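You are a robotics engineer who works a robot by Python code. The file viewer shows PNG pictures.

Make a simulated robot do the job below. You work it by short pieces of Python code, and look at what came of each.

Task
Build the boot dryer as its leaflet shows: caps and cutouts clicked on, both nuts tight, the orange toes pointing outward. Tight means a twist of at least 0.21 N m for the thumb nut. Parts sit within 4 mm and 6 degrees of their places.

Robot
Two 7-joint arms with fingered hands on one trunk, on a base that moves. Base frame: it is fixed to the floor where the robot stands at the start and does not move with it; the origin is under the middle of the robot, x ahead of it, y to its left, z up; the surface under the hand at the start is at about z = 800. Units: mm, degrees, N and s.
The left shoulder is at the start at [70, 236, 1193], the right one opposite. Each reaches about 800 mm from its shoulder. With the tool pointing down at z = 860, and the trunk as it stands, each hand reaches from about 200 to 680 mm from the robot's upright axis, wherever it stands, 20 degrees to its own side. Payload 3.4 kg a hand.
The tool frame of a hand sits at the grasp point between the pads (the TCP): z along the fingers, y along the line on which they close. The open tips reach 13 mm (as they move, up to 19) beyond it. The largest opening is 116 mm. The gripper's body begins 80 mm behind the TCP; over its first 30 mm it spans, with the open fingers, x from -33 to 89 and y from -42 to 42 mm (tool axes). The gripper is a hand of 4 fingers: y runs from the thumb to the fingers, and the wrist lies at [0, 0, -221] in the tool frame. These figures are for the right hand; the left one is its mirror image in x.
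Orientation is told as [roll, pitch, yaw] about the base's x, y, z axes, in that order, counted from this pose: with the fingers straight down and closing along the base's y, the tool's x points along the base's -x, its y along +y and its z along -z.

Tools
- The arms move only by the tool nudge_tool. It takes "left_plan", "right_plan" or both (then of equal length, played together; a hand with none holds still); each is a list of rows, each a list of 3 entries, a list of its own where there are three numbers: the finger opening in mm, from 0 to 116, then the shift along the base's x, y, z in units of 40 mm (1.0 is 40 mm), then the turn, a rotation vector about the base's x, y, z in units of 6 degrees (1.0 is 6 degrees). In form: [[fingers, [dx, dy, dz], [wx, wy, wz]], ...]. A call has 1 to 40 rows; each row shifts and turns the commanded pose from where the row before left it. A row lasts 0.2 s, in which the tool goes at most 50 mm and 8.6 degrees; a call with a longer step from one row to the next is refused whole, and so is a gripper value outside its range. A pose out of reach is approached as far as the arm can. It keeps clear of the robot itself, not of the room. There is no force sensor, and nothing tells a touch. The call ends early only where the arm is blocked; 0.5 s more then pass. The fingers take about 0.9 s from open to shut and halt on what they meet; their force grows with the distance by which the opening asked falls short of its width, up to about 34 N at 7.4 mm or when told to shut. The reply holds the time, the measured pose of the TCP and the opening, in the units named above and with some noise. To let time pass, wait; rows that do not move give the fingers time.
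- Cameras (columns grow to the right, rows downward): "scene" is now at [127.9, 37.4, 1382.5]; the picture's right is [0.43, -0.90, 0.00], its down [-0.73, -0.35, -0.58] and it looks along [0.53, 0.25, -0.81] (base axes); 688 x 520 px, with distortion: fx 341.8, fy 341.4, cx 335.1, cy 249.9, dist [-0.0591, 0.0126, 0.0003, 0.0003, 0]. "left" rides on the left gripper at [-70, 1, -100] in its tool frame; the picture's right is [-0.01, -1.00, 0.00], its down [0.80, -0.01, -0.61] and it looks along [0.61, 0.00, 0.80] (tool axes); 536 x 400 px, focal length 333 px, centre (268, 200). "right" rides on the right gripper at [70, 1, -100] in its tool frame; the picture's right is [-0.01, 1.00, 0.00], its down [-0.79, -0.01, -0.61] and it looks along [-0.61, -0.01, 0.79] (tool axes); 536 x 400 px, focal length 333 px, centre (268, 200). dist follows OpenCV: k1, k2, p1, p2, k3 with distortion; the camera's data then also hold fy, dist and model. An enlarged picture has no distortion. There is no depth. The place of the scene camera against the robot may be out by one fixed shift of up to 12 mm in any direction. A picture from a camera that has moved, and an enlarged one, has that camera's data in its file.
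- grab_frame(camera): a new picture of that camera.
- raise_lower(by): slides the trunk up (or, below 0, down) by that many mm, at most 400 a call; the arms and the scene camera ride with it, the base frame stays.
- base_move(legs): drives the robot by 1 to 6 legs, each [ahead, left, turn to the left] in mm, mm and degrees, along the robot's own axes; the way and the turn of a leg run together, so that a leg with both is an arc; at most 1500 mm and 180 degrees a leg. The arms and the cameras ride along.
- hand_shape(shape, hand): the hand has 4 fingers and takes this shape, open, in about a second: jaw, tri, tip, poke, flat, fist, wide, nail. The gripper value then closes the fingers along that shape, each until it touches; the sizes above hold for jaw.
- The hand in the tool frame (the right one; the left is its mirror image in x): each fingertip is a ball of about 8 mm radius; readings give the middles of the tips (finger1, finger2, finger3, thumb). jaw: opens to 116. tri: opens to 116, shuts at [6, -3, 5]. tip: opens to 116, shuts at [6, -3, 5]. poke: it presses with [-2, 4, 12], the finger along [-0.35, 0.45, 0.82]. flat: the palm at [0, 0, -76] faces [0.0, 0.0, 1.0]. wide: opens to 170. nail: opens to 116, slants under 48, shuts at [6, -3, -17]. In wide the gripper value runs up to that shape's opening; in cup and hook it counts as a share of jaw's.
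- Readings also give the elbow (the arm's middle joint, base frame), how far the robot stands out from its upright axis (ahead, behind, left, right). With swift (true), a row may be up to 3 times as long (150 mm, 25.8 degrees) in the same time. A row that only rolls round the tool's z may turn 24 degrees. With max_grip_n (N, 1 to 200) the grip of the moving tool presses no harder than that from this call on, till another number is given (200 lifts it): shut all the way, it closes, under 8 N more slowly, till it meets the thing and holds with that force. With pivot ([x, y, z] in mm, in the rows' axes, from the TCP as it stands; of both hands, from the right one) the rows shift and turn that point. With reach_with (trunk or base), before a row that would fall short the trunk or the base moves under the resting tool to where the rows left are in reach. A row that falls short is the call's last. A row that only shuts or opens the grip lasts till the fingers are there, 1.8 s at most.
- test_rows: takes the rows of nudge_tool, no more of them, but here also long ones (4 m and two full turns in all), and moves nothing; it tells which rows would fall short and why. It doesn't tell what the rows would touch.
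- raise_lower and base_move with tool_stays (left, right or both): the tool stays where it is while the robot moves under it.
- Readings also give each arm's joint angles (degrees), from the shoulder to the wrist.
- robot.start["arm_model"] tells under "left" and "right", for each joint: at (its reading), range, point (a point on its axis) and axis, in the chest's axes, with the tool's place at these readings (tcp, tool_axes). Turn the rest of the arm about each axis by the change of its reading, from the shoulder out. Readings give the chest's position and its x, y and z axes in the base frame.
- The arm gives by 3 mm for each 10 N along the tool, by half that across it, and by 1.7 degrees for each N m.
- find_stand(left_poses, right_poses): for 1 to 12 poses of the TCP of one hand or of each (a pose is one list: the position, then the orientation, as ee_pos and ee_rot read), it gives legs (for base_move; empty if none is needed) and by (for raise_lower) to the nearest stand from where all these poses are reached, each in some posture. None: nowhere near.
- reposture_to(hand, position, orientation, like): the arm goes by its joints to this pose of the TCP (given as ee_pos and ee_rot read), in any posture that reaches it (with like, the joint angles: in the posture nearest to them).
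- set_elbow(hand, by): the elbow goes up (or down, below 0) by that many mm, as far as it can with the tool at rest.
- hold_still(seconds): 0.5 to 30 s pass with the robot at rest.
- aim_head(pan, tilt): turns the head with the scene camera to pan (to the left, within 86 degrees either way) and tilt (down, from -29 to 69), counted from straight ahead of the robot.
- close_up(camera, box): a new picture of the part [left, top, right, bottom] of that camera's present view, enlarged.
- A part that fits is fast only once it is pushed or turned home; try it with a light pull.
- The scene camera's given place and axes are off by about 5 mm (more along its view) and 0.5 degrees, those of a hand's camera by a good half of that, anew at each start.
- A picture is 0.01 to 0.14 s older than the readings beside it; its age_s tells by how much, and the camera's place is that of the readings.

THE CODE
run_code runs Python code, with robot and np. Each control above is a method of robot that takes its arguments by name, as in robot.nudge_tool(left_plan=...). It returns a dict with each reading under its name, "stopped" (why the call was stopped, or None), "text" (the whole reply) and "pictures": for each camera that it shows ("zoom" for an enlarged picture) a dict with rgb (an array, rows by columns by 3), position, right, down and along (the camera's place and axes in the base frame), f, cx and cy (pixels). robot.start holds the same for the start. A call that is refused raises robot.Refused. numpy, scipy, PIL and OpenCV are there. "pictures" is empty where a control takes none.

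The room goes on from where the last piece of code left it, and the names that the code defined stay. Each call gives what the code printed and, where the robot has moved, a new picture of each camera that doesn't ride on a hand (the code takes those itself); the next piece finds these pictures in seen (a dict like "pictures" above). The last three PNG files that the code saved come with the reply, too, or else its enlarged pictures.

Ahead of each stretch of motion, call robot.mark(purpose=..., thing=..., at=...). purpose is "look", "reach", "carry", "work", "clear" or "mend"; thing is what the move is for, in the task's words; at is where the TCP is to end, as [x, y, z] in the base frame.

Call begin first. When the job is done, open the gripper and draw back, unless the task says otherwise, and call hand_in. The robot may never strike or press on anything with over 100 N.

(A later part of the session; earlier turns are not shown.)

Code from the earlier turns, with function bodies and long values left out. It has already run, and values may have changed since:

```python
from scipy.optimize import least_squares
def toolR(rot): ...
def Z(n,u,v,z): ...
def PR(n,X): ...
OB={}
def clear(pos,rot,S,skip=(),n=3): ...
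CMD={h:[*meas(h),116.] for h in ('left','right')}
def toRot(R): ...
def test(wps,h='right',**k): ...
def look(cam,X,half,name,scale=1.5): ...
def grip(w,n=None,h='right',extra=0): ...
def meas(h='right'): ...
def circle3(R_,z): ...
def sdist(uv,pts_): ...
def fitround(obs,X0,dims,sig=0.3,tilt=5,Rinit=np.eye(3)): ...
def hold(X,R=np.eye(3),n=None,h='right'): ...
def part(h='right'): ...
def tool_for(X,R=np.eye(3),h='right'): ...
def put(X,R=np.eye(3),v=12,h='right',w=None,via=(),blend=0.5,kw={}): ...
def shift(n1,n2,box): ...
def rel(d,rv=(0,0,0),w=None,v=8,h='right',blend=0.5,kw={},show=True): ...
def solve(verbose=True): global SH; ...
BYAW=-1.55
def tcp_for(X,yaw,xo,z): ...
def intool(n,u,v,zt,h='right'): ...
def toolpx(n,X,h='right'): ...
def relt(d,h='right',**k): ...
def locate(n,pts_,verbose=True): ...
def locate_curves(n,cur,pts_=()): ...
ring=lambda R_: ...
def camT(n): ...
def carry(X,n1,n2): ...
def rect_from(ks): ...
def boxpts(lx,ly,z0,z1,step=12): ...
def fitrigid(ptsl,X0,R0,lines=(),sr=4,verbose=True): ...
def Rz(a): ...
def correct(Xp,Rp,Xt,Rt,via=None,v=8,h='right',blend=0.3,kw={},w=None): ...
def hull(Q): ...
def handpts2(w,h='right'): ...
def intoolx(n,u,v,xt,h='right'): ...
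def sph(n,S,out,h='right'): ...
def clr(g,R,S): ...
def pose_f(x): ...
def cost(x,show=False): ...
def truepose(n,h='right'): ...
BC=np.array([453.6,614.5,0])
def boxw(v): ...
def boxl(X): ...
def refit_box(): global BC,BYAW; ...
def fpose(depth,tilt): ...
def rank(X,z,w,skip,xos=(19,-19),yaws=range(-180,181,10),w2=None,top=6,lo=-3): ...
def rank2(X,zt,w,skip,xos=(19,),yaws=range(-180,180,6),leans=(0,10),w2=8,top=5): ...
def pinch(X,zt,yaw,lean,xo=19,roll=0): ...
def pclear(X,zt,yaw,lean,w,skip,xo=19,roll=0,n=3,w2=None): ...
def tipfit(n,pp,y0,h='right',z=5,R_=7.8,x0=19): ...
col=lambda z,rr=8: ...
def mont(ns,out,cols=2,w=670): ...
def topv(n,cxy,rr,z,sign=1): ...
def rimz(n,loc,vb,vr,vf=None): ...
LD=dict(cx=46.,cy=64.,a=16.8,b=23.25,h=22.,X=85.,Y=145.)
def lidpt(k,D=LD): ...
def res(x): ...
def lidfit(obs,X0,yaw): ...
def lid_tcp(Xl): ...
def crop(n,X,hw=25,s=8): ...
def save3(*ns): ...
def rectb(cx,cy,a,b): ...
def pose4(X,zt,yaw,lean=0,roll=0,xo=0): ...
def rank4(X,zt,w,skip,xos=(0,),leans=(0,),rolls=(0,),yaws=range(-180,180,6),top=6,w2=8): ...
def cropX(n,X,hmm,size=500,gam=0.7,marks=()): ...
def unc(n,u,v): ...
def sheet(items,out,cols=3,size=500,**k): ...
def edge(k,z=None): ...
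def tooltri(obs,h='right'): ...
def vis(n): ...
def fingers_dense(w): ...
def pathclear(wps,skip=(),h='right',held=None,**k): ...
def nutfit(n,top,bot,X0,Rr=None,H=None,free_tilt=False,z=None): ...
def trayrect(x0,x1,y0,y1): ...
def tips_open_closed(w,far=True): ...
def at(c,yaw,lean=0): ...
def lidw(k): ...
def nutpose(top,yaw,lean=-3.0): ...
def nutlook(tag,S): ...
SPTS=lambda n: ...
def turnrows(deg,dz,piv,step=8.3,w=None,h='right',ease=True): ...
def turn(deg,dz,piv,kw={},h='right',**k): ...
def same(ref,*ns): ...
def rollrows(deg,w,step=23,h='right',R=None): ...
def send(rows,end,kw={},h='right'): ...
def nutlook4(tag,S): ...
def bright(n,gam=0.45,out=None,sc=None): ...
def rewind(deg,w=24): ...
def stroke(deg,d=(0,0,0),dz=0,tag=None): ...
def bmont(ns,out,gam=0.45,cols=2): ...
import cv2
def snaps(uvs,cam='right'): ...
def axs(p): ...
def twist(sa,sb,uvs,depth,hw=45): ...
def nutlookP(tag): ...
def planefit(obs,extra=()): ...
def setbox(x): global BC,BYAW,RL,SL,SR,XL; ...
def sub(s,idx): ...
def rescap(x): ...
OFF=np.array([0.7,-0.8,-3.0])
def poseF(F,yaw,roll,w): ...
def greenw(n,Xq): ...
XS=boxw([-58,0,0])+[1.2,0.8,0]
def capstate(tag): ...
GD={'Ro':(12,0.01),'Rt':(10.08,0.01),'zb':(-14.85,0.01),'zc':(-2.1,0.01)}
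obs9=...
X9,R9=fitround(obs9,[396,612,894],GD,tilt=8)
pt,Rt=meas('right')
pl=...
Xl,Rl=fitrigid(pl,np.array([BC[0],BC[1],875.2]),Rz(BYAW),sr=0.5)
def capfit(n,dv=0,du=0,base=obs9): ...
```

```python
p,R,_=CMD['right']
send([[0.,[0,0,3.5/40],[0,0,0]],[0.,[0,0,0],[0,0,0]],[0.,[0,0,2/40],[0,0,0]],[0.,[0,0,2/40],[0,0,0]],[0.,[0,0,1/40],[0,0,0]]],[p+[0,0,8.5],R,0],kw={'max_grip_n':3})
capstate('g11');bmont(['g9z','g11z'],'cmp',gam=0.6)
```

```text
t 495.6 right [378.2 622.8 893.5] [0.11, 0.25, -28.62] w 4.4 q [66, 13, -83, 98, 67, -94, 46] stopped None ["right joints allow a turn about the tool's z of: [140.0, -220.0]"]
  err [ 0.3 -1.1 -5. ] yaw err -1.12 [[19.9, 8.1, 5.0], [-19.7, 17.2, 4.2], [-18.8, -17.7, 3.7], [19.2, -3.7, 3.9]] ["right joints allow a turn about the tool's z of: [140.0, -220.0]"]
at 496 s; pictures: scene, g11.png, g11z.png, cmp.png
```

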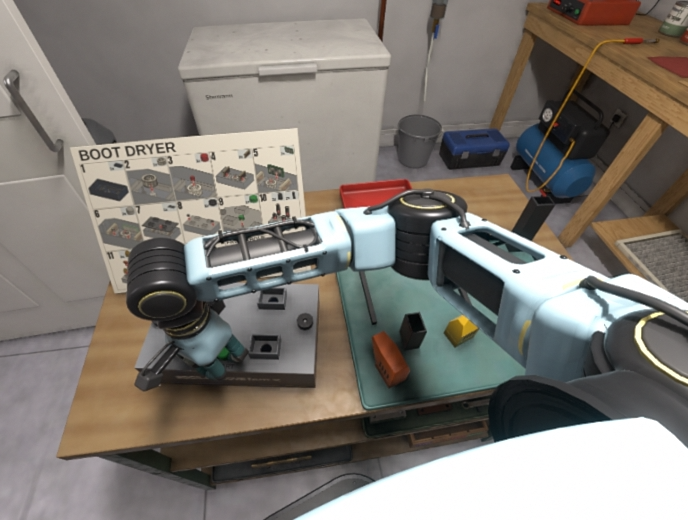

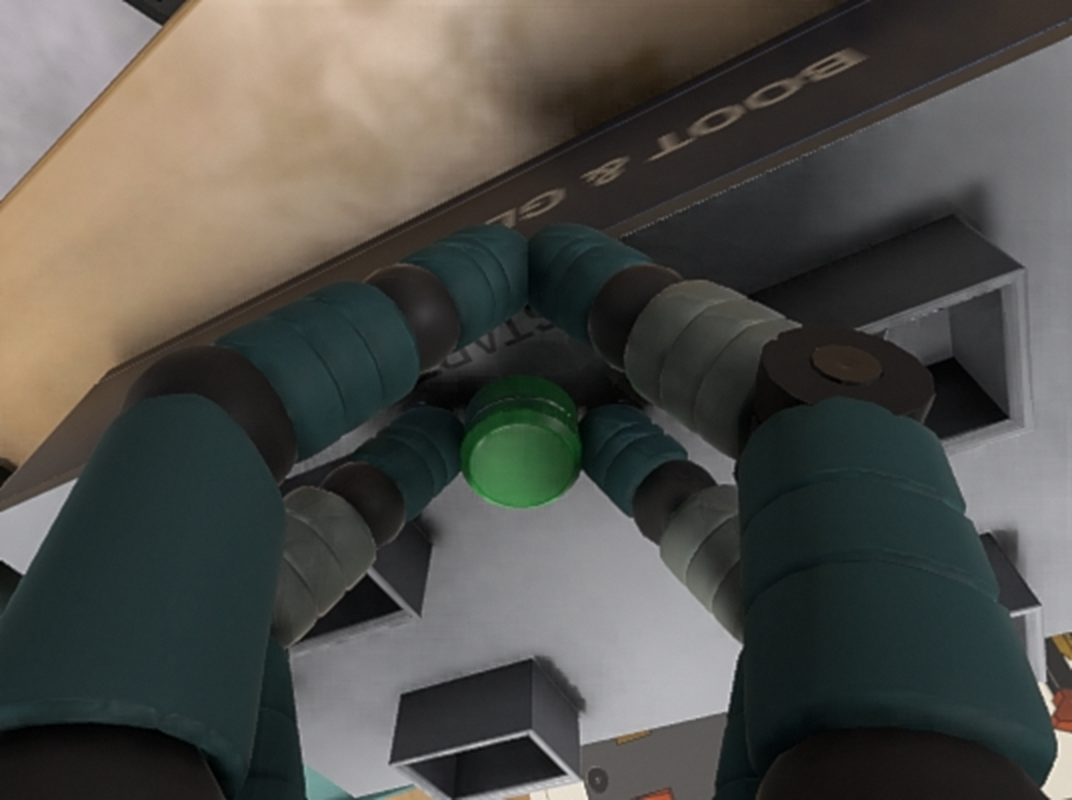

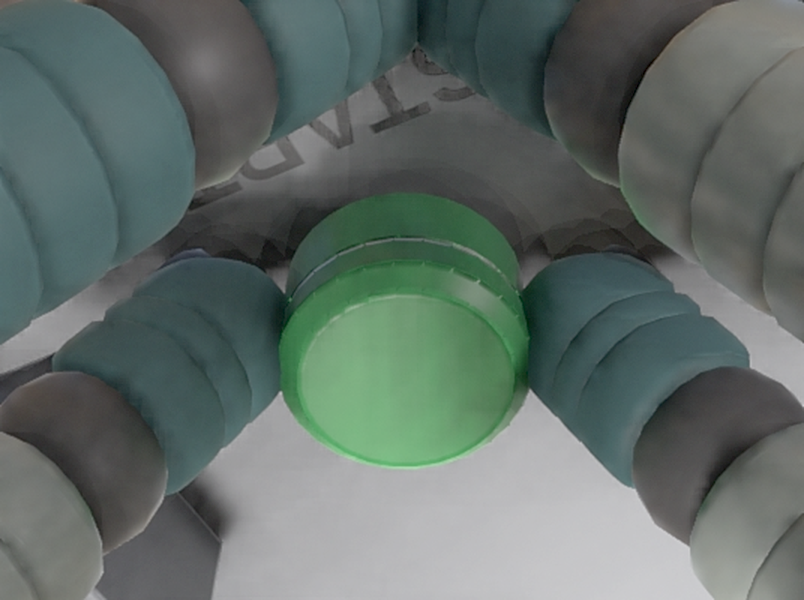

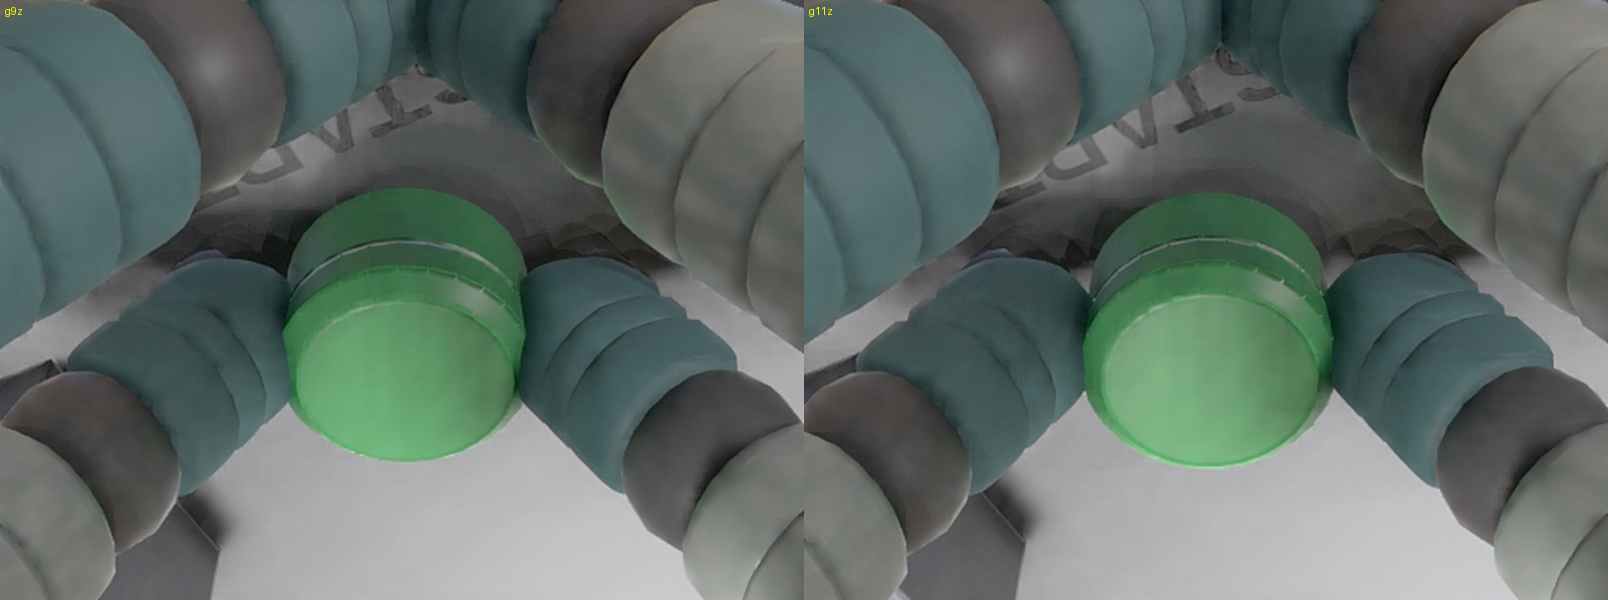

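```python
obs11=[('g11z','Rt',0,[(405,295),(360,304),(319,331),(297,378),(312,424),(363,460),(443,462),(497,428),(514,378),(495,332),(452,304)]),
     ('g11z','Ro','zc',[(405,261),(357,269),(312,297),(284,337),(454,269),(502,301),(526,343)]),
     ('g11z','Ro','zb',[(405,192),(362,199),(320,222),(294,258),(455,201),(497,229)])]
X11,R11=fitround(obs11,[396,612,894],GD,tilt=15)
pt,Rt=meas('right');print('tool',Rt.T@(X11-pt))
pl=[('g11',lidpt('sFL_FL'),(1026,266)),('g11',lidpt('sFL_BL'),(1031,431)),('g11',lidpt('sFL_FL0'),(953,213)),('g11',lidpt('sBR_FR'),(389,763)),('g11',lidpt('sBR_FL'),(531,729)),('g11',lidpt('sBR_BL'),(580,781)),('g11',lidpt('sBR_FL0'),(532,658)),('g11',lidpt('sFR_BL'),(421,618)),('g11',lidpt('sBL_FL'),(1042,604)),('g11z',lidpt('sFR_BL0'),(221,541))]
Xl,Rl=fitrigid(pl,np.array([BC[0],BC[1],875.2]),Rz(BYAW),sr=0.5)
print('cap top in lid',Rl.T@(X11-Xl),'bottom',Rl.T@(X11+R11@[0,0,-14.85]-Xl),'TCP',Rl.T@(pt-Xl))
look('scene',[396,612,885],35,'sg11');bright('sg11',0.7)
```

```text
pos [395.62, 612.58, 895.36] tilt [-3.07, -3.66] {'Ro': 12.0, 'Rt': 10.08, 'zb': -14.85, 'zc': -2.1} sd [0.26, 0.16, 0.37, 0.54, 0.46] rms 0.79
tool [-20.2  -0.6  -2. ]
pos [453.46, 609.63, 876.13] rot vs nominal [0.28, -0.01, -0.09] sd [0.2, 0.11, 0.18, 0.19, 0.2, 0.16] res [-1, 1, 2, -3, 0, 0, -1, 1, 0, 0, 2, -1, 0, 0, 0, -1, -1, 1, 0, 0]
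cap top in lid [-57.9   0.1  19.2] bottom [-56.9  -0.7   4.4] TCP [-75.8   9.5  17.3]
at 496 s; pictures: sg11.png
```

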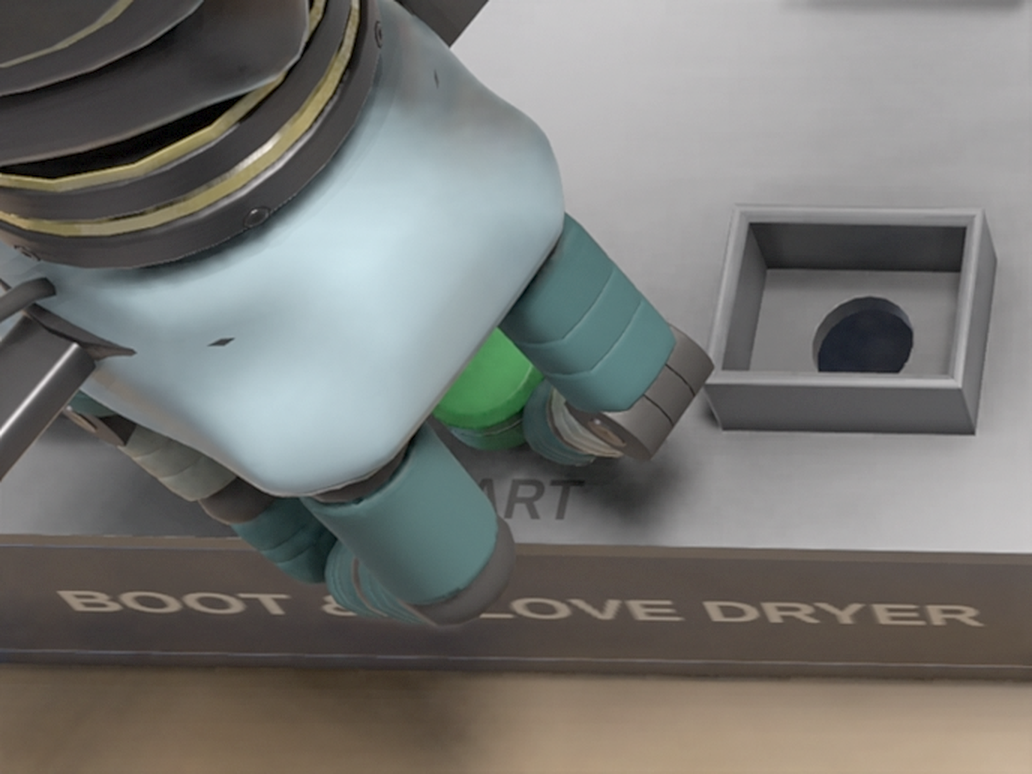

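```python
robot.mark(purpose='mend',thing='green cap',at=[378.3,622.8,893.5])
grip(28,200)
capstate('g12')
```

```text
t 496.5 right [378.7 623.7 894.5] [0.15, 0.32, -28.55] w 27.7 q [66, 13, -83, 99, 67, -94, 46] stopped None ["right joints allow a turn about the tool's z of: [140.0, -220.0]"]
  tips [[19.3, 22.2, 5.4], [-18.5, 22.2, 3.9], [-19.4, -21.6, 4.6], [19.1, -21.6, 4.9]]
at 497 s; pictures: scene, g12.png, g12z.png
```

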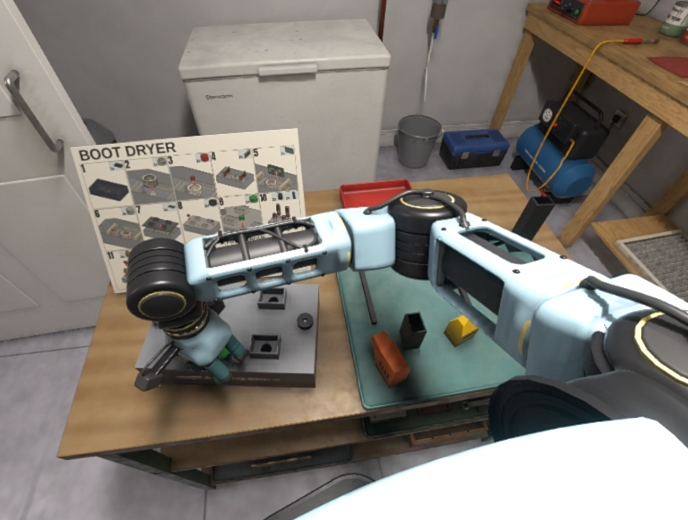

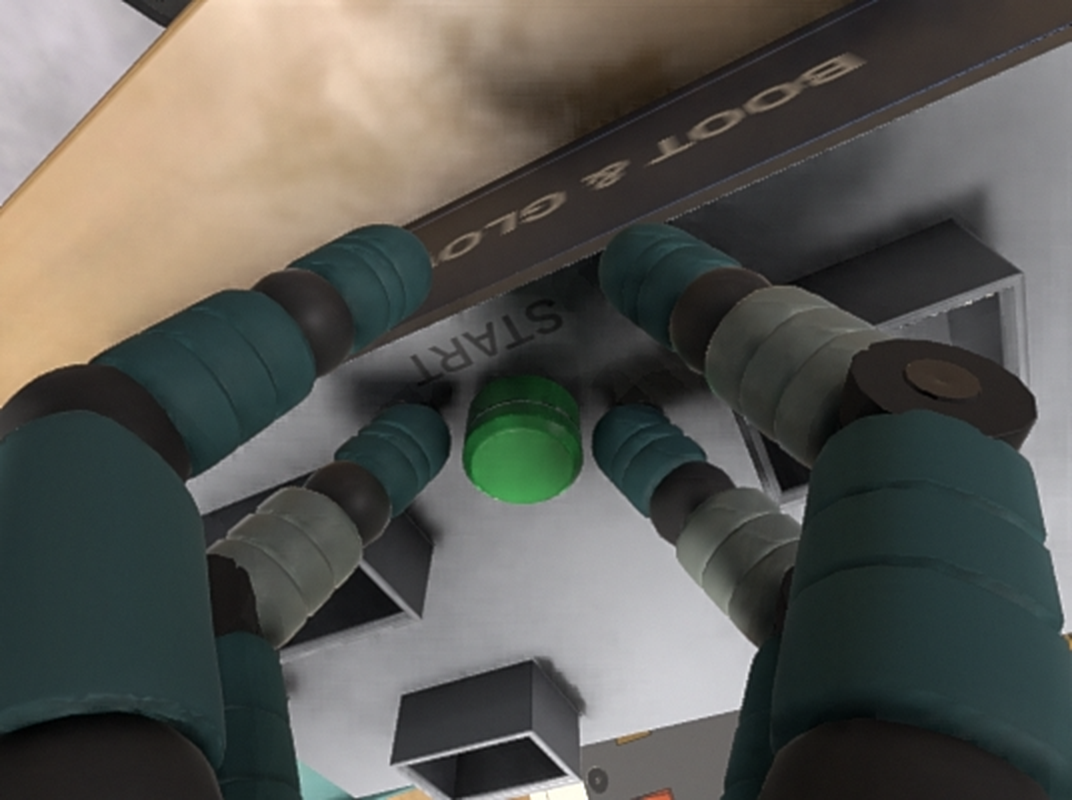

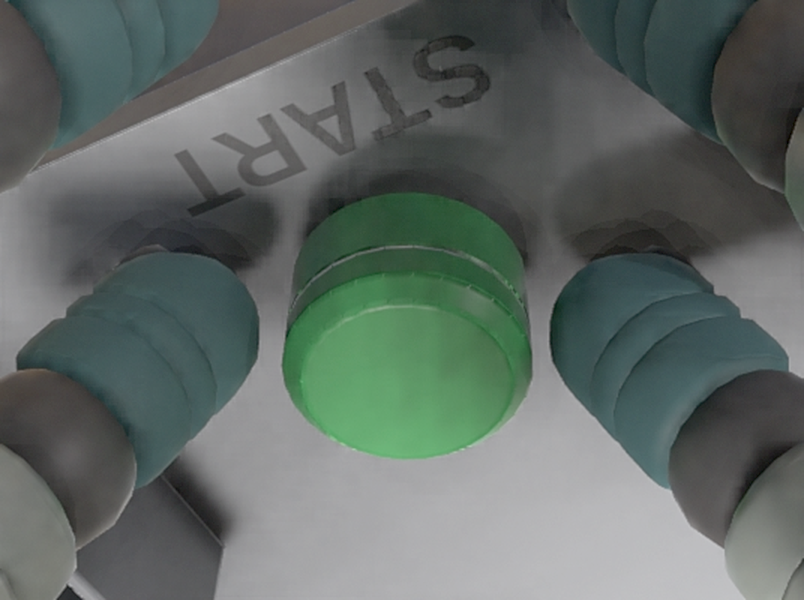

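```python
obs12=[('g12z','Rt',0,[(408,305),(362,313),(321,339),(301,380),(316,420),(365,451),(445,453),(498,422),(516,381),(498,341),(455,313)]),
     ('g12z','Ro','zc',[(408,273),(360,280),(315,306),(288,341),(457,281),(505,312),(531,358),(284,362)]),
     ('g12z','Ro','zb',[(410,192),(365,199),(323,222),(297,260),(460,201),(502,228)])]
X12,R12=fitround(obs12,[396,612,894],GD,tilt=15)
pt,Rt=meas('right');print('tool',Rt.T@(X12-pt))
pl=[('g12',lidpt('sFL_FL'),(1025,271)),('g12',lidpt('sFL_FL0'),(952,217)),('g12',lidpt('sBR_FR'),(389,764)),('g12',lidpt('sBR_FL'),(531,731)),('g12',lidpt('sBR_BL'),(580,782)),('g12',lidpt('sBR_FL0'),(532,660)),('g12',lidpt('sFR_BL'),(422,620)),('g12',lidpt('sFL_BR'),(776,505)),('g12z',lidpt('sFR_BL0'),(224,545))]
Xl,Rl=fitrigid(pl,np.array([BC[0],BC[1],875.2]),Rz(BYAW),sr=0.5)
print('cap top in lid',Rl.T@(X12-Xl),'bottom',Rl.T@(X12+R12@[0,0,-14.85]-Xl),'TCP',Rl.T@(pt-Xl))
```

```text
pos [398.37, 612.45, 893.78] tilt [0.41, 1.09] {'Ro': 12.0, 'Rt': 10.08, 'zb': -14.85, 'zc': -2.1} sd [0.26, 0.17, 0.38, 0.51, 0.42] rms 0.56
tool [-22.7  -0.5   0.6]
pos [454.79, 610.48, 876.85] rot vs nominal [-0.15, 0.04, -0.37] sd [0.22, 0.13, 0.27, 0.34, 0.24, 0.23] res [0, 0, 1, 0, -1, 2, 1, -1, 2, 0, 0, -1, 1, -1, -3, 5, 0, 0]
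cap top in lid [-56.5  -1.2  16.9] bottom [-56.7  -1.    2. ] TCP [-76.7   9.   17.6]
at 497 s; pictures: none, as the robot has not moved
```

```python
p,R,_=CMD['right'];d=R@[-2.5,0.3,0]
send([[27.,[float(x) for x in d/40],[0,0,0]],[26.,[0,0,0],[0,0,0]]]+[[0.,[0,0,0],[0,0,0]]]*4,[p+d,R,0],kw={'max_grip_n':200})
capstate('g13')
robot.mark(purpose='work',thing='green cap',at=[380,622,890])
rel([-1.8,0.3,-8],v=3)
capstate('g14');bmont(['g13z','g14z'],'cmp',gam=0.6)
```

```text
t 503.0 right [380.1 620.6 894.7] [-0.01, 0.31, -28.52] w 7.9 q [66, 14, -84, 99, 67, -93, 46] stopped None ["right joints allow a turn about the tool's z of: [140.0, -220.0]"]
  err [-0.2 -2.5 -3.8] yaw err -1.02 [[18.9, 4.5, 3.3], [-19.0, 17.8, 3.0], [-18.8, -16.0, 4.3], [19.5, -3.9, 2.7]] ["right joints allow a turn about the tool's z of: [140.0, -220.0]"]
t 506.8 right [381.2 622.7 891.1] [0.35, -0.29, -28.58] w 8.3 q [66, 14, -84, 98, 66, -93, 46] stopped None ["right joints allow a turn about the tool's z of: [140.0, -220.0]"]
  err [ 2.6 -0.6  0.6] rows 5
at 509 s; pictures: scene, g14.png, g14z.png, cmp.png
```

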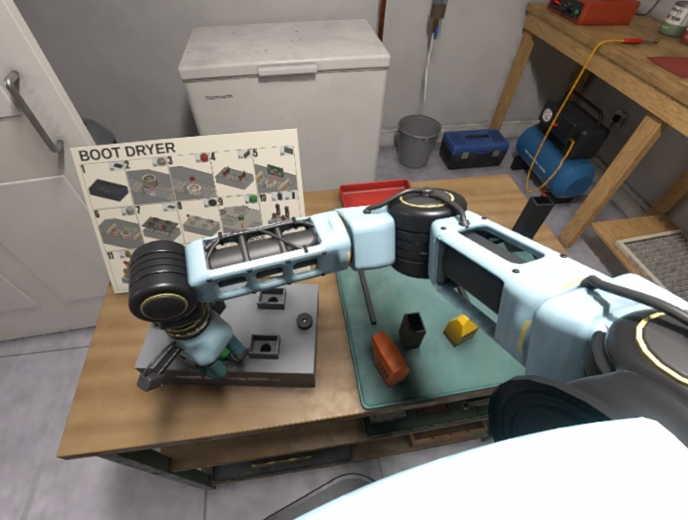

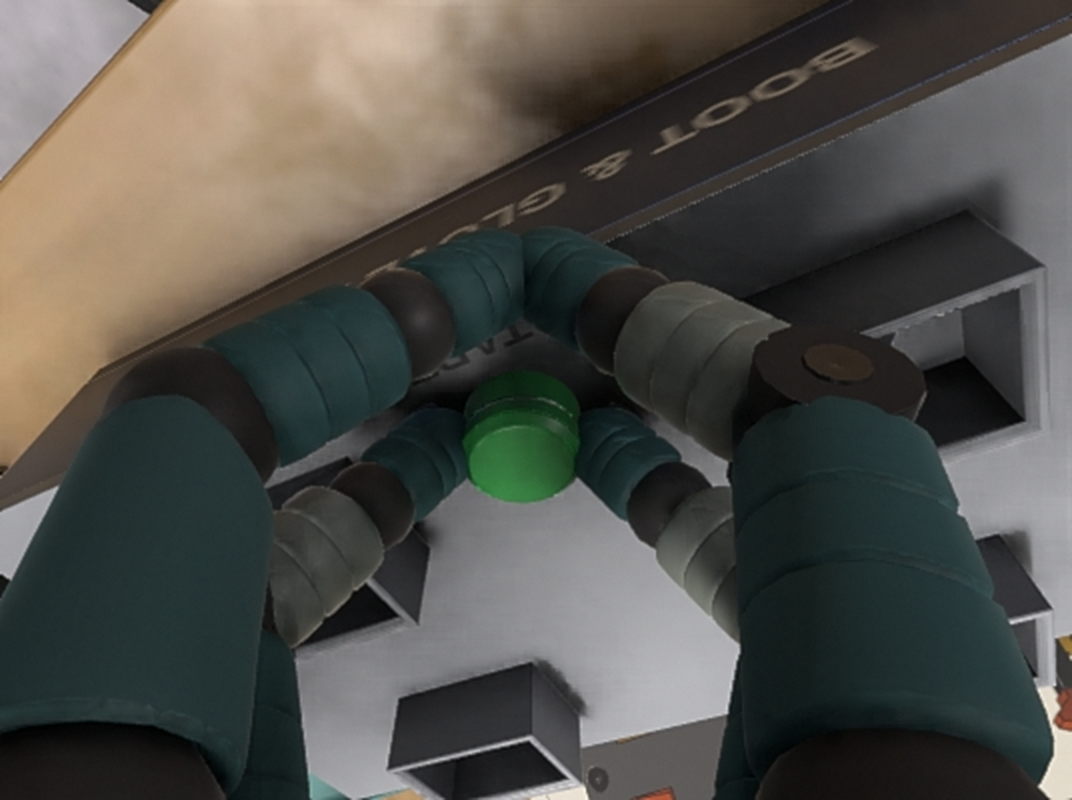

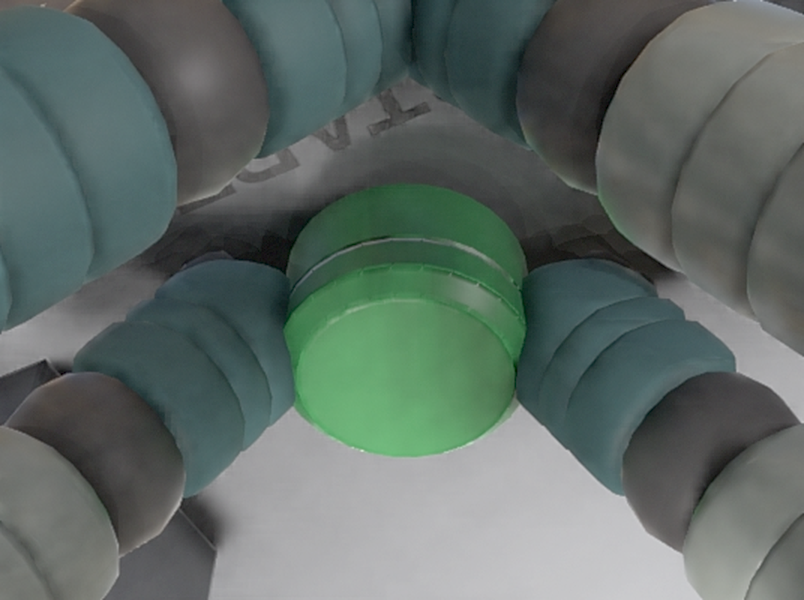

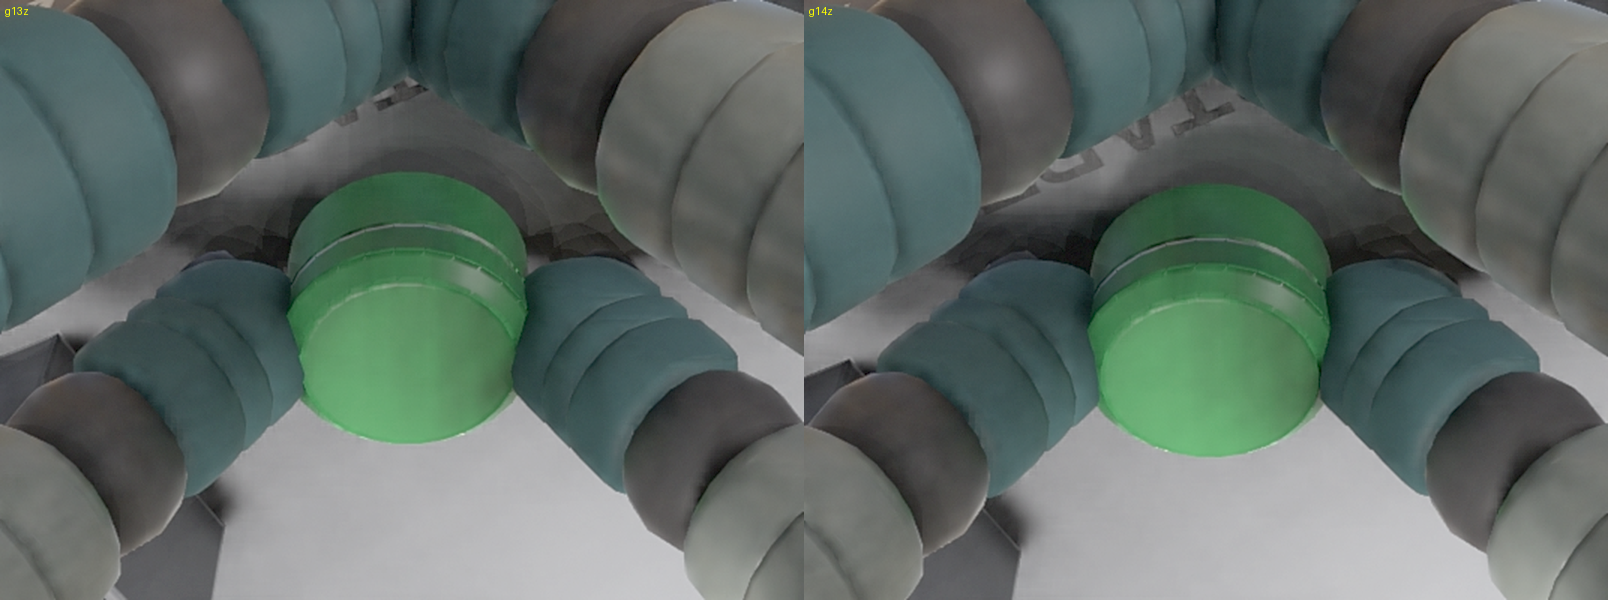

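```python
rel([-1.2,0.2,-4.5],v=3)
capstate('g15');bmont(['g14z','g15z'],'cmp',gam=0.6)
```

```text
t 512.1 right [379.9 622.2 888.9] [0.48, -0.33, -28.5] w 8.5 q [66, 13, -85, 98, 66, -92, 47] stopped None ["right joints allow a turn about the tool's z of: [140.0, -220.0]"]
  err [ 2.6 -1.4  2.8] rows 4
at 514 s; pictures: scene, g15.png, g15z.png, cmp.png
```

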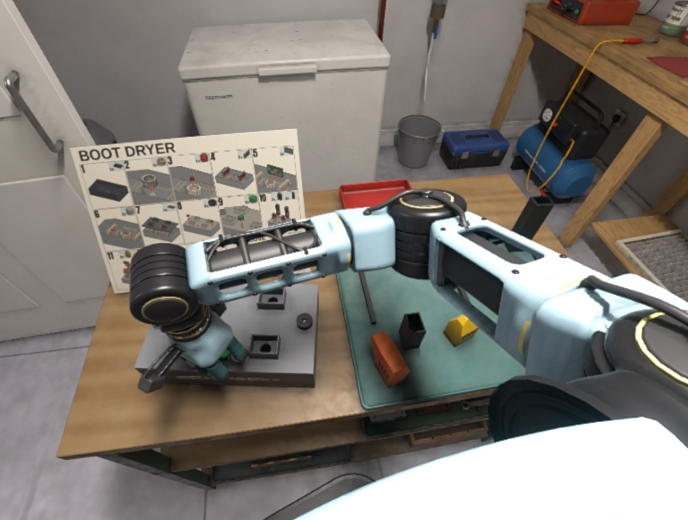

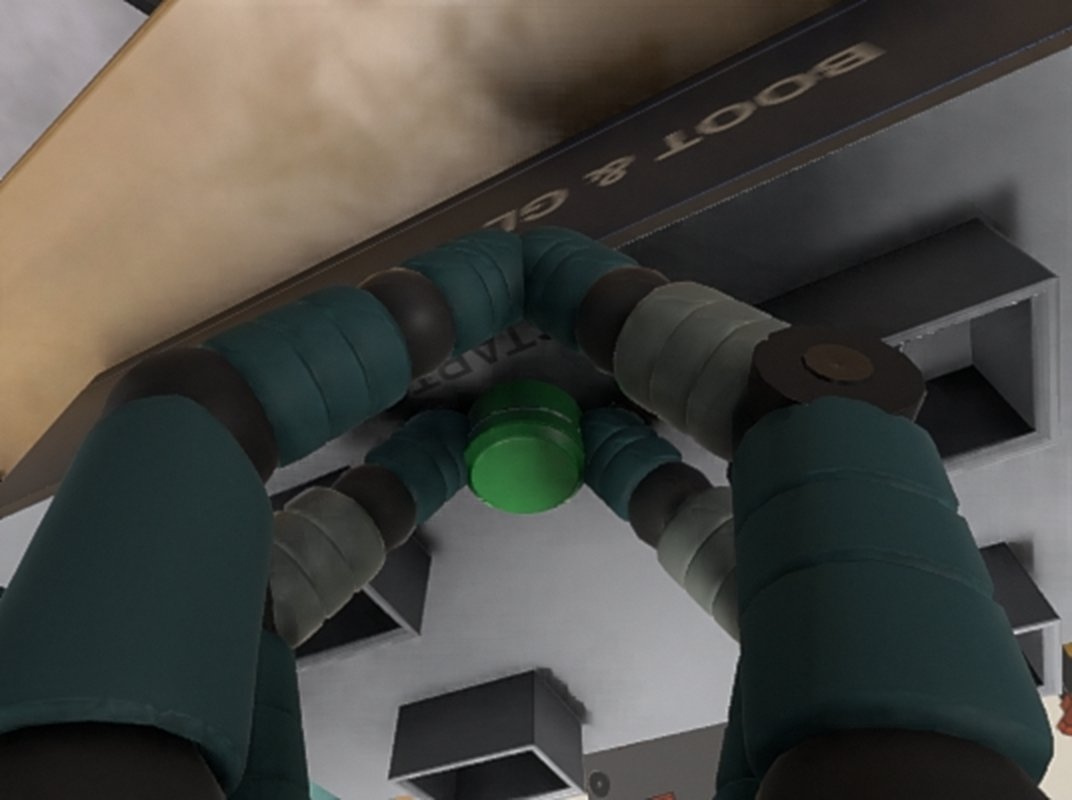

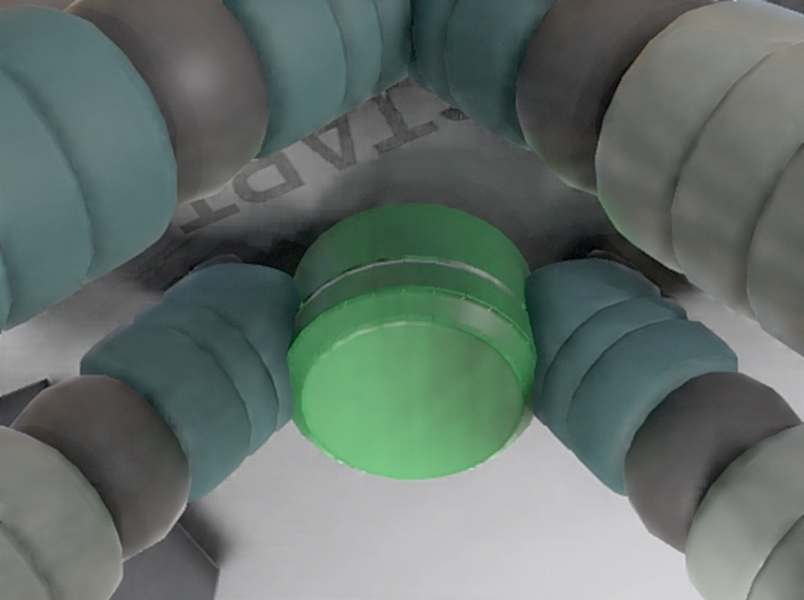

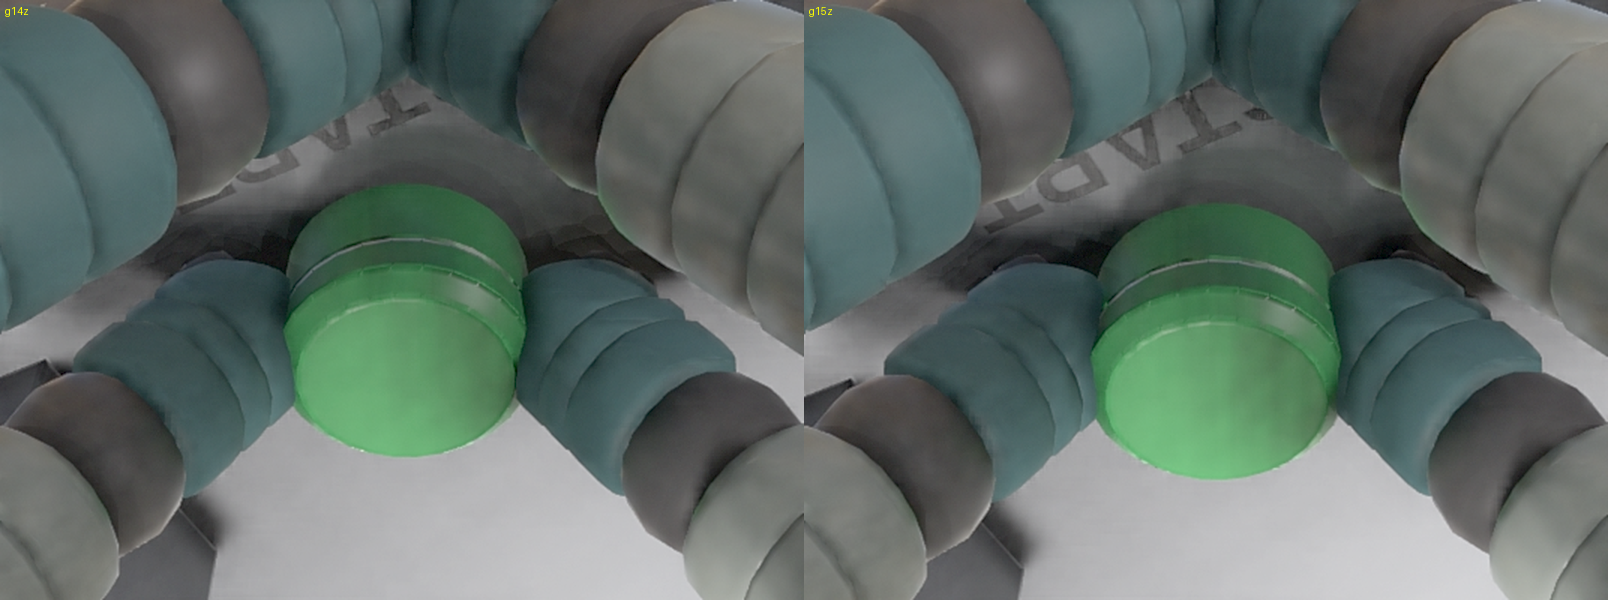

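```python
p,R,_=CMD['right']
rows=[[0.,[1.4/40,-0.25/40,3.2/40],[0,0,0]],[0.,[1.4/40,-0.25/40,3.2/40],[0,0,0]],[0.,[0,0,0],[0,0,0]],[0.,[0,0,2/40],[0,0,0]],[0.,[0,0,2/40],[0,0,0]],[0.,[0,0,2/40],[0,0,0]]]
send(rows,[p+[2.8,-0.5,12.4],R,0],kw={'max_grip_n':4})
capstate('g16');bmont(['g13z','g16z'],'cmp',gam=0.6)
```

```text
t 518.1 right [381.1 621.2 892.8] [0.08, 0.37, -28.54] w 8.0 q [66, 14, -84, 98, 67, -93, 46] stopped None ["right joints allow a turn about the tool's z of: [140.0, -220.0]"]
  err [ 1.1 -1.8 -5.6] yaw err -1.03 [[18.8, 5.4, 4.6], [-18.4, 17.7, 4.4], [-19.1, -16.3, 3.5], [19.1, -5.8, 4.5]] ["right joints allow a turn about the tool's z of: [140.0, -220.0]"]
at 520 s; pictures: scene, g16.png, g16z.png, cmp.png
```

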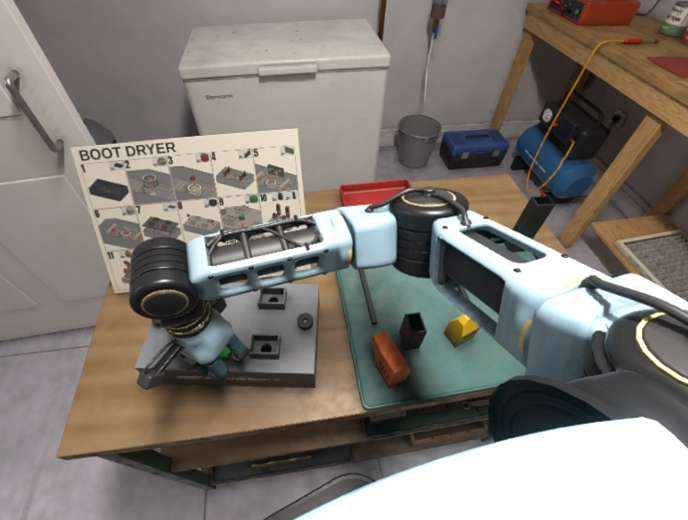

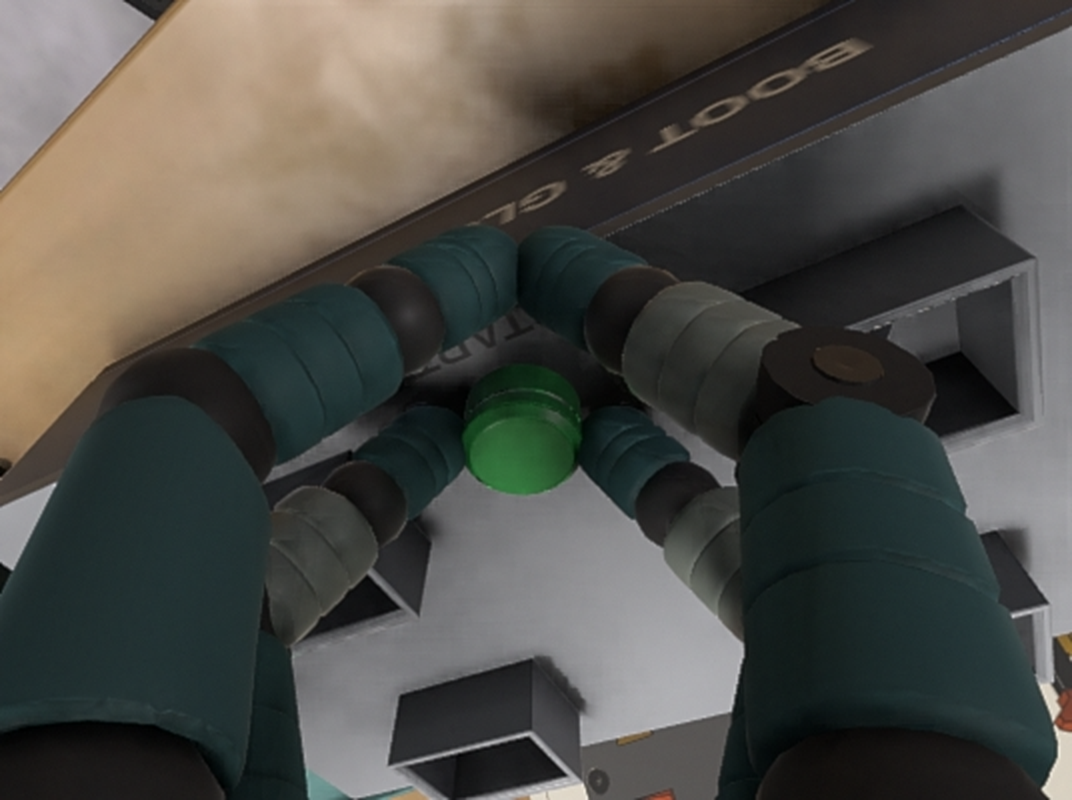

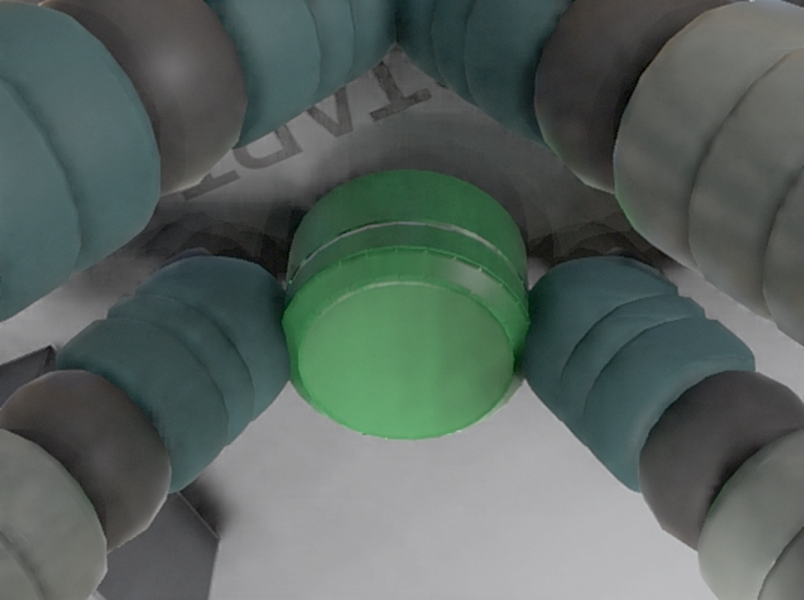

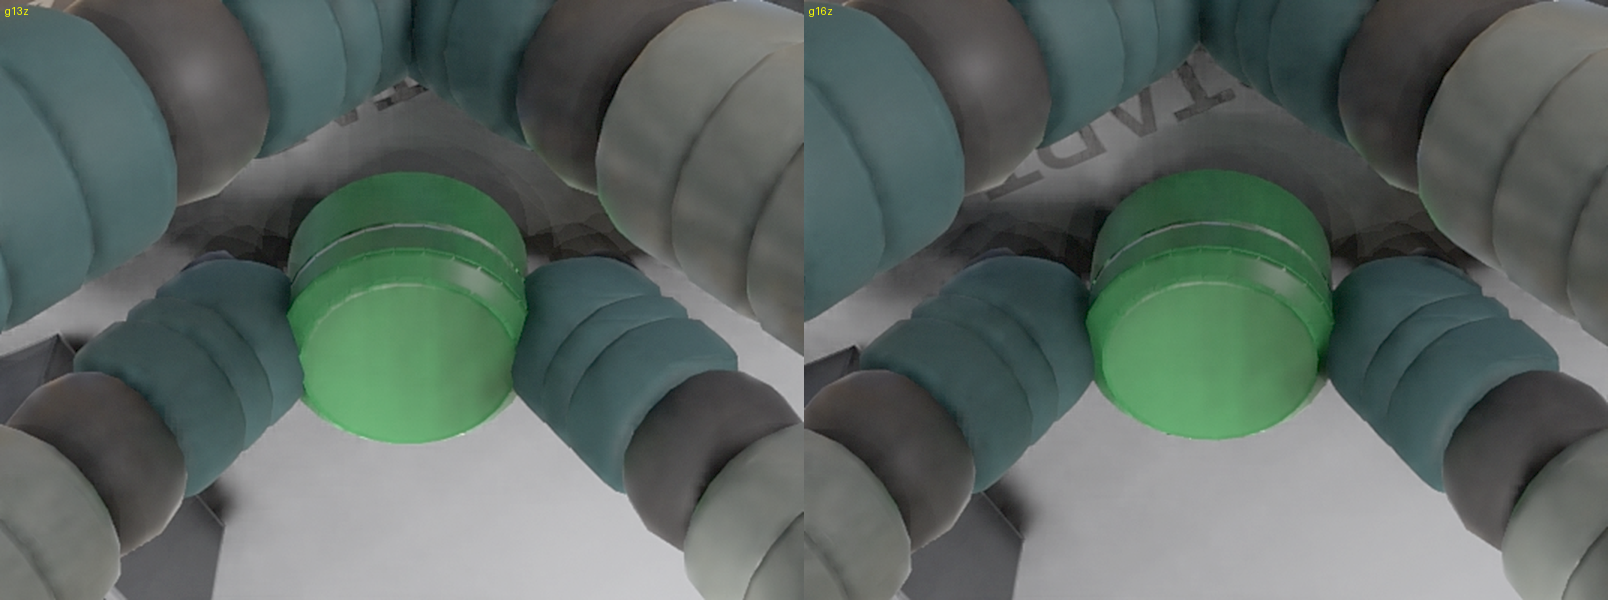

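```python
obs16=[('g16z','Rt',0,[(406,283),(360,291),(319,317),(299,360),(314,401),(363,432),(443,434),(496,403),(514,360),(496,319),(453,291)]),
     ('g16z','Ro','zc',[(406,248),(358,255),(313,281),(286,315),(455,256),(503,287),(527,322)]),
     ('g16z','Ro','zb',[(409,169),(364,176),(322,199),(296,237),(459,178),(501,205)])]
X16,R16=fitround(obs16,[396,612,894],GD,tilt=15)
pt,Rt=meas('right');print('tool',Rt.T@(X16-pt))
pl=[('g16',lidpt('sFL_FL'),(1035,257)),('g16',lidpt('sFL_BL'),(1039,425)),('g16',lidpt('sFL_FL0'),(960,205)),('g16',lidpt('sBR_FR'),(388,764)),('g16',lidpt('sBR_FL'),(531,730)),('g16',lidpt('sBR_BL'),(581,782)),('g16',lidpt('sBR_FL0'),(532,659)),('g16',lidpt('sFR_BL'),(420,617)),('g16',lidpt('sBL_FL'),(1049,603)),('g16z',lidpt('sFR_BL0'),(219,540))]
Xl,Rl=fitrigid(pl,np.array([BC[0],BC[1],875.2]),Rz(BYAW),sr=0.5)
print('cap top in lid',Rl.T@(X16-Xl),'TCP',Rl.T@(pt-Xl))
look('scene',[435,280,840],100,'sU1');bright('sU1',0.6)
print(LD)
```

```text
pos [398.45, 611.28, 892.17] tilt [0.93, 1.0] {'Ro': 12.0, 'Rt': 10.08, 'zb': -14.85, 'zc': -2.1} sd [0.26, 0.16, 0.39, 0.53, 0.49] rms 0.72
tool [-20.   -0.6   0.5]
pos [454.89, 609.22, 876.45] rot vs nominal [0.2, 0.07, 0.07] sd [0.2, 0.11, 0.18, 0.19, 0.2, 0.16] res [-1, 2, 2, -1, 0, 0, -1, 2, 1, 0, 2, 0, 0, -1, 0, 0, -1, 0, -1, -1]
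cap top in lid [-56.5  -0.5  15.7] TCP [-74.3   8.7  16.2]
{'cx': np.float64(46.00105062287538), 'cy': np.float64(64.04050845156736), 'a': np.float64(17.42936969202756), 'b': np.float64(23.50270313073248), 'h': np.float64(21.596360900972726), 'X': np.float64(85.16875374639633), 'Y': np.float64(144.9766262880884)}
at 524 s; pictures: sU1.png
```

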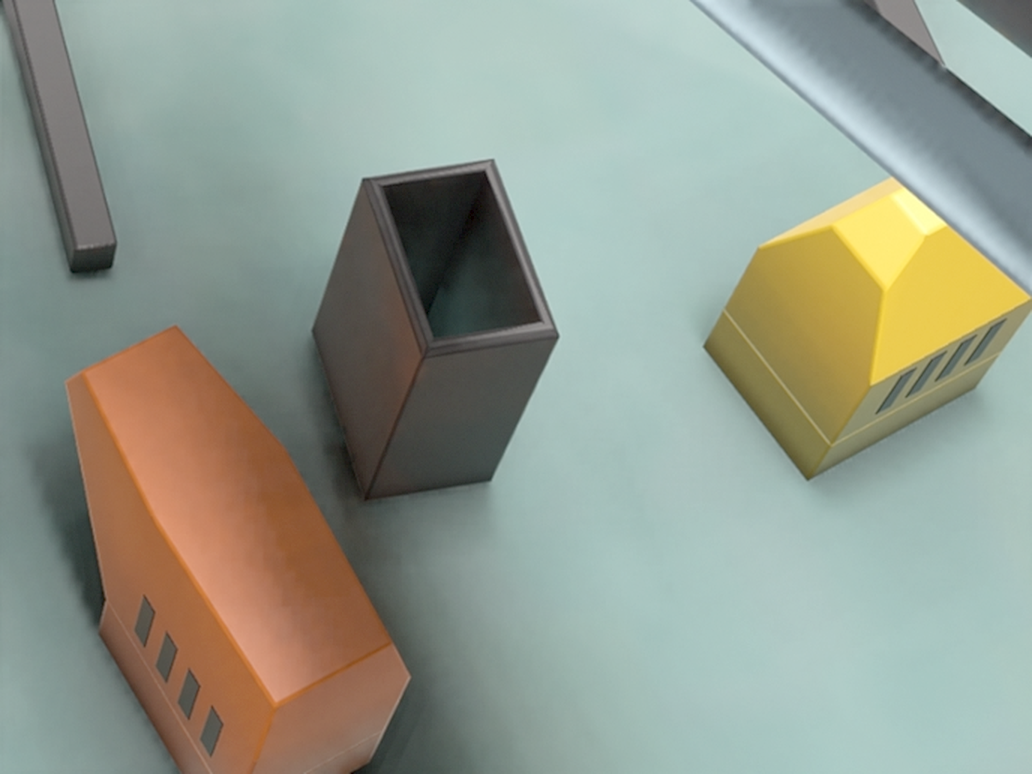

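```python
def cornerfit(obs,x0,dims=(40,27.3,68),sd=(0.5,0.5,1),z0=806.3,sz=0.01):
    """obs: (picture, sx, sy, top?, (u,v)); sx along the long axis"""
    def pt_(x,sx,sy,t): return np.array([x[0],x[1],x[6]])+Rz(x[2])@[sx*x[3]/2,sy*x[4]/2,t*x[5]]
    def res(x): return np.concatenate([(PR(n,pt_(x,sx,sy,t))-uv)/1.5 for n,sx,sy,t,uv in obs]+[(x[3:6]-dims)/sd,[(x[6]-z0)/sz]])
    s=least_squares(res,[*x0,*dims,z0],loss='soft_l1');print(np.round(s.x,2).tolist(),np.round(s.fun[:-4]*1.5).astype(int).tolist());return s.x
def rectw(x,y,yaw,L,W): return np.array([[x,y]+(Rz(yaw)@[a*L/2,b*W/2,0])[:2] for a,b in ((-1,-1),(1,-1),(1,1),(-1,1))])
f=cornerfit([('sU1',1,1,1,(361,179)),('sU1',1,-1,1,(493,159)),('sU1',-1,-1,1,(559,336)),('sU1',-1,1,1,(426,357)),('sU1',-1,1,0,(366,499)),('sU1',-1,-1,0,(491,480)),('sU1',1,1,0,(312,331))],[450,286,8],sd=(2,2,3))
SH2=f;OB['sh2']=(rectw(f[0],f[1],f[2],40,27.3),806,875)
print('o1 toe',Z('sU1',66,382,867),Z('sU1',177,325,867),OB['o1'][0].round().tolist())
OB['capS']=(np.array([XS[:2]+12*np.array([np.cos(t),np.sin(t)]) for t in np.linspace(0,2*np.pi,12,endpoint=False)]),875,892);OB.pop('pinS',None)
OB['studL']=(rectw(*boxw([0,126,0])[:2],0,26,26),875,891)
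for zt in (863,860,856):
  for yaw in (f[2],f[2]-180):
    g,R=pose4(f[:2],zt,yaw,xo=-1.05);print(zt,round(yaw),clear(g,toRot(R),fingers_dense(39),skip=('sh2',)))
```

```text
[447.03, 290.58, 7.92, 39.64, 27.64, 67.48, 806.3] [1, 0, 0, 0, 0, -1, -2, 0, 0, 1, 0, -1, 0, 0]
o1 toe [425.7 370.9 867. ] [437.1 347.6 867. ] [[373.0, 303.0], [441.0, 337.0], [426.0, 369.0], [358.0, 335.0]]
863 8 [(0.7, 'o1'), (35.0, 'y2t'), (38.5, 'y2')]
863 -172 [(1.3, 'o1'), (34.8, 'y2t'), (39.1, 'y2')]
860 8 [(-0.5, 'o1'), (33.6, 'y2t'), (37.3, 'y2')]
860 -172 [(0.0, 'o1'), (33.3, 'y2t'), (37.9, 'y2')]
856 8 [(-2.3, 'o1'), (31.7, 'y2t'), (35.6, 'y2')]
856 -172 [(-1.7, 'o1'), (31.4, 'y2t'), (36.3, 'y2')]
at 524 s; pictures: none, as the robot has not moved
```

```python
Q=np.array([Z('sU1',u,v,z)[:2] for u,v,z in ((66,382,867),(177,325,867),(285,448,864),(410,678,858),(275,706,864),(150,505,866))]);print(Q.round(1).tolist())
print('base',Z('sU1',99,634,806.3))
OB['o1']=(cv2.convexHull(np.vstack([Q,[[355,338],[400,361]]]).astype(np.float32))[:,0].astype(float),806,868)
g,R=pose4(SH2[:2],862,SH2[2],xo=-1.05);print(g,clear(g,toRot(R),fingers_dense(38),skip=('sh2',)))
p0=CMD['right'][0];hov=g+[0,0,28]-OFF
wp=[(None,None,29),(p0+[0,0,26],None,30,13),(p0+[8,-50,42],toolR([0,0,-20]),36,40),(hov+[-6,40,38],R,38,45),(hov,R,38,18)]
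CMD['right'][2]=24
print(pathclear(wp,skip=('capS',)));test(wp)
```

```text
[[425.7, 370.9], [437.1, 347.6], [412.1, 329.3], [368.9, 311.5], [362.4, 338.6], [400.6, 357.3]]
base [398.7 361.4 806.3]
[446.  290.4 866.5] [(6.5, 'o1'), (34.8, 'y2t'), (38.4, 'y2')]
[(8.0, 'sFL', 0), (10.3, 'boxlid', 0), (12.6, 'sFR', 0), (13.5, 'sh2', 15)]
16 every row is in reach
right fingertips at the last pose, as now bent (base frame): [[426.0, 295.0, 889.0], [462.0, 310.0, 889.0], [467.0, 275.0, 889.0], [427.0, 282.0, 889.0]]
at 526 s; pictures: scene
```

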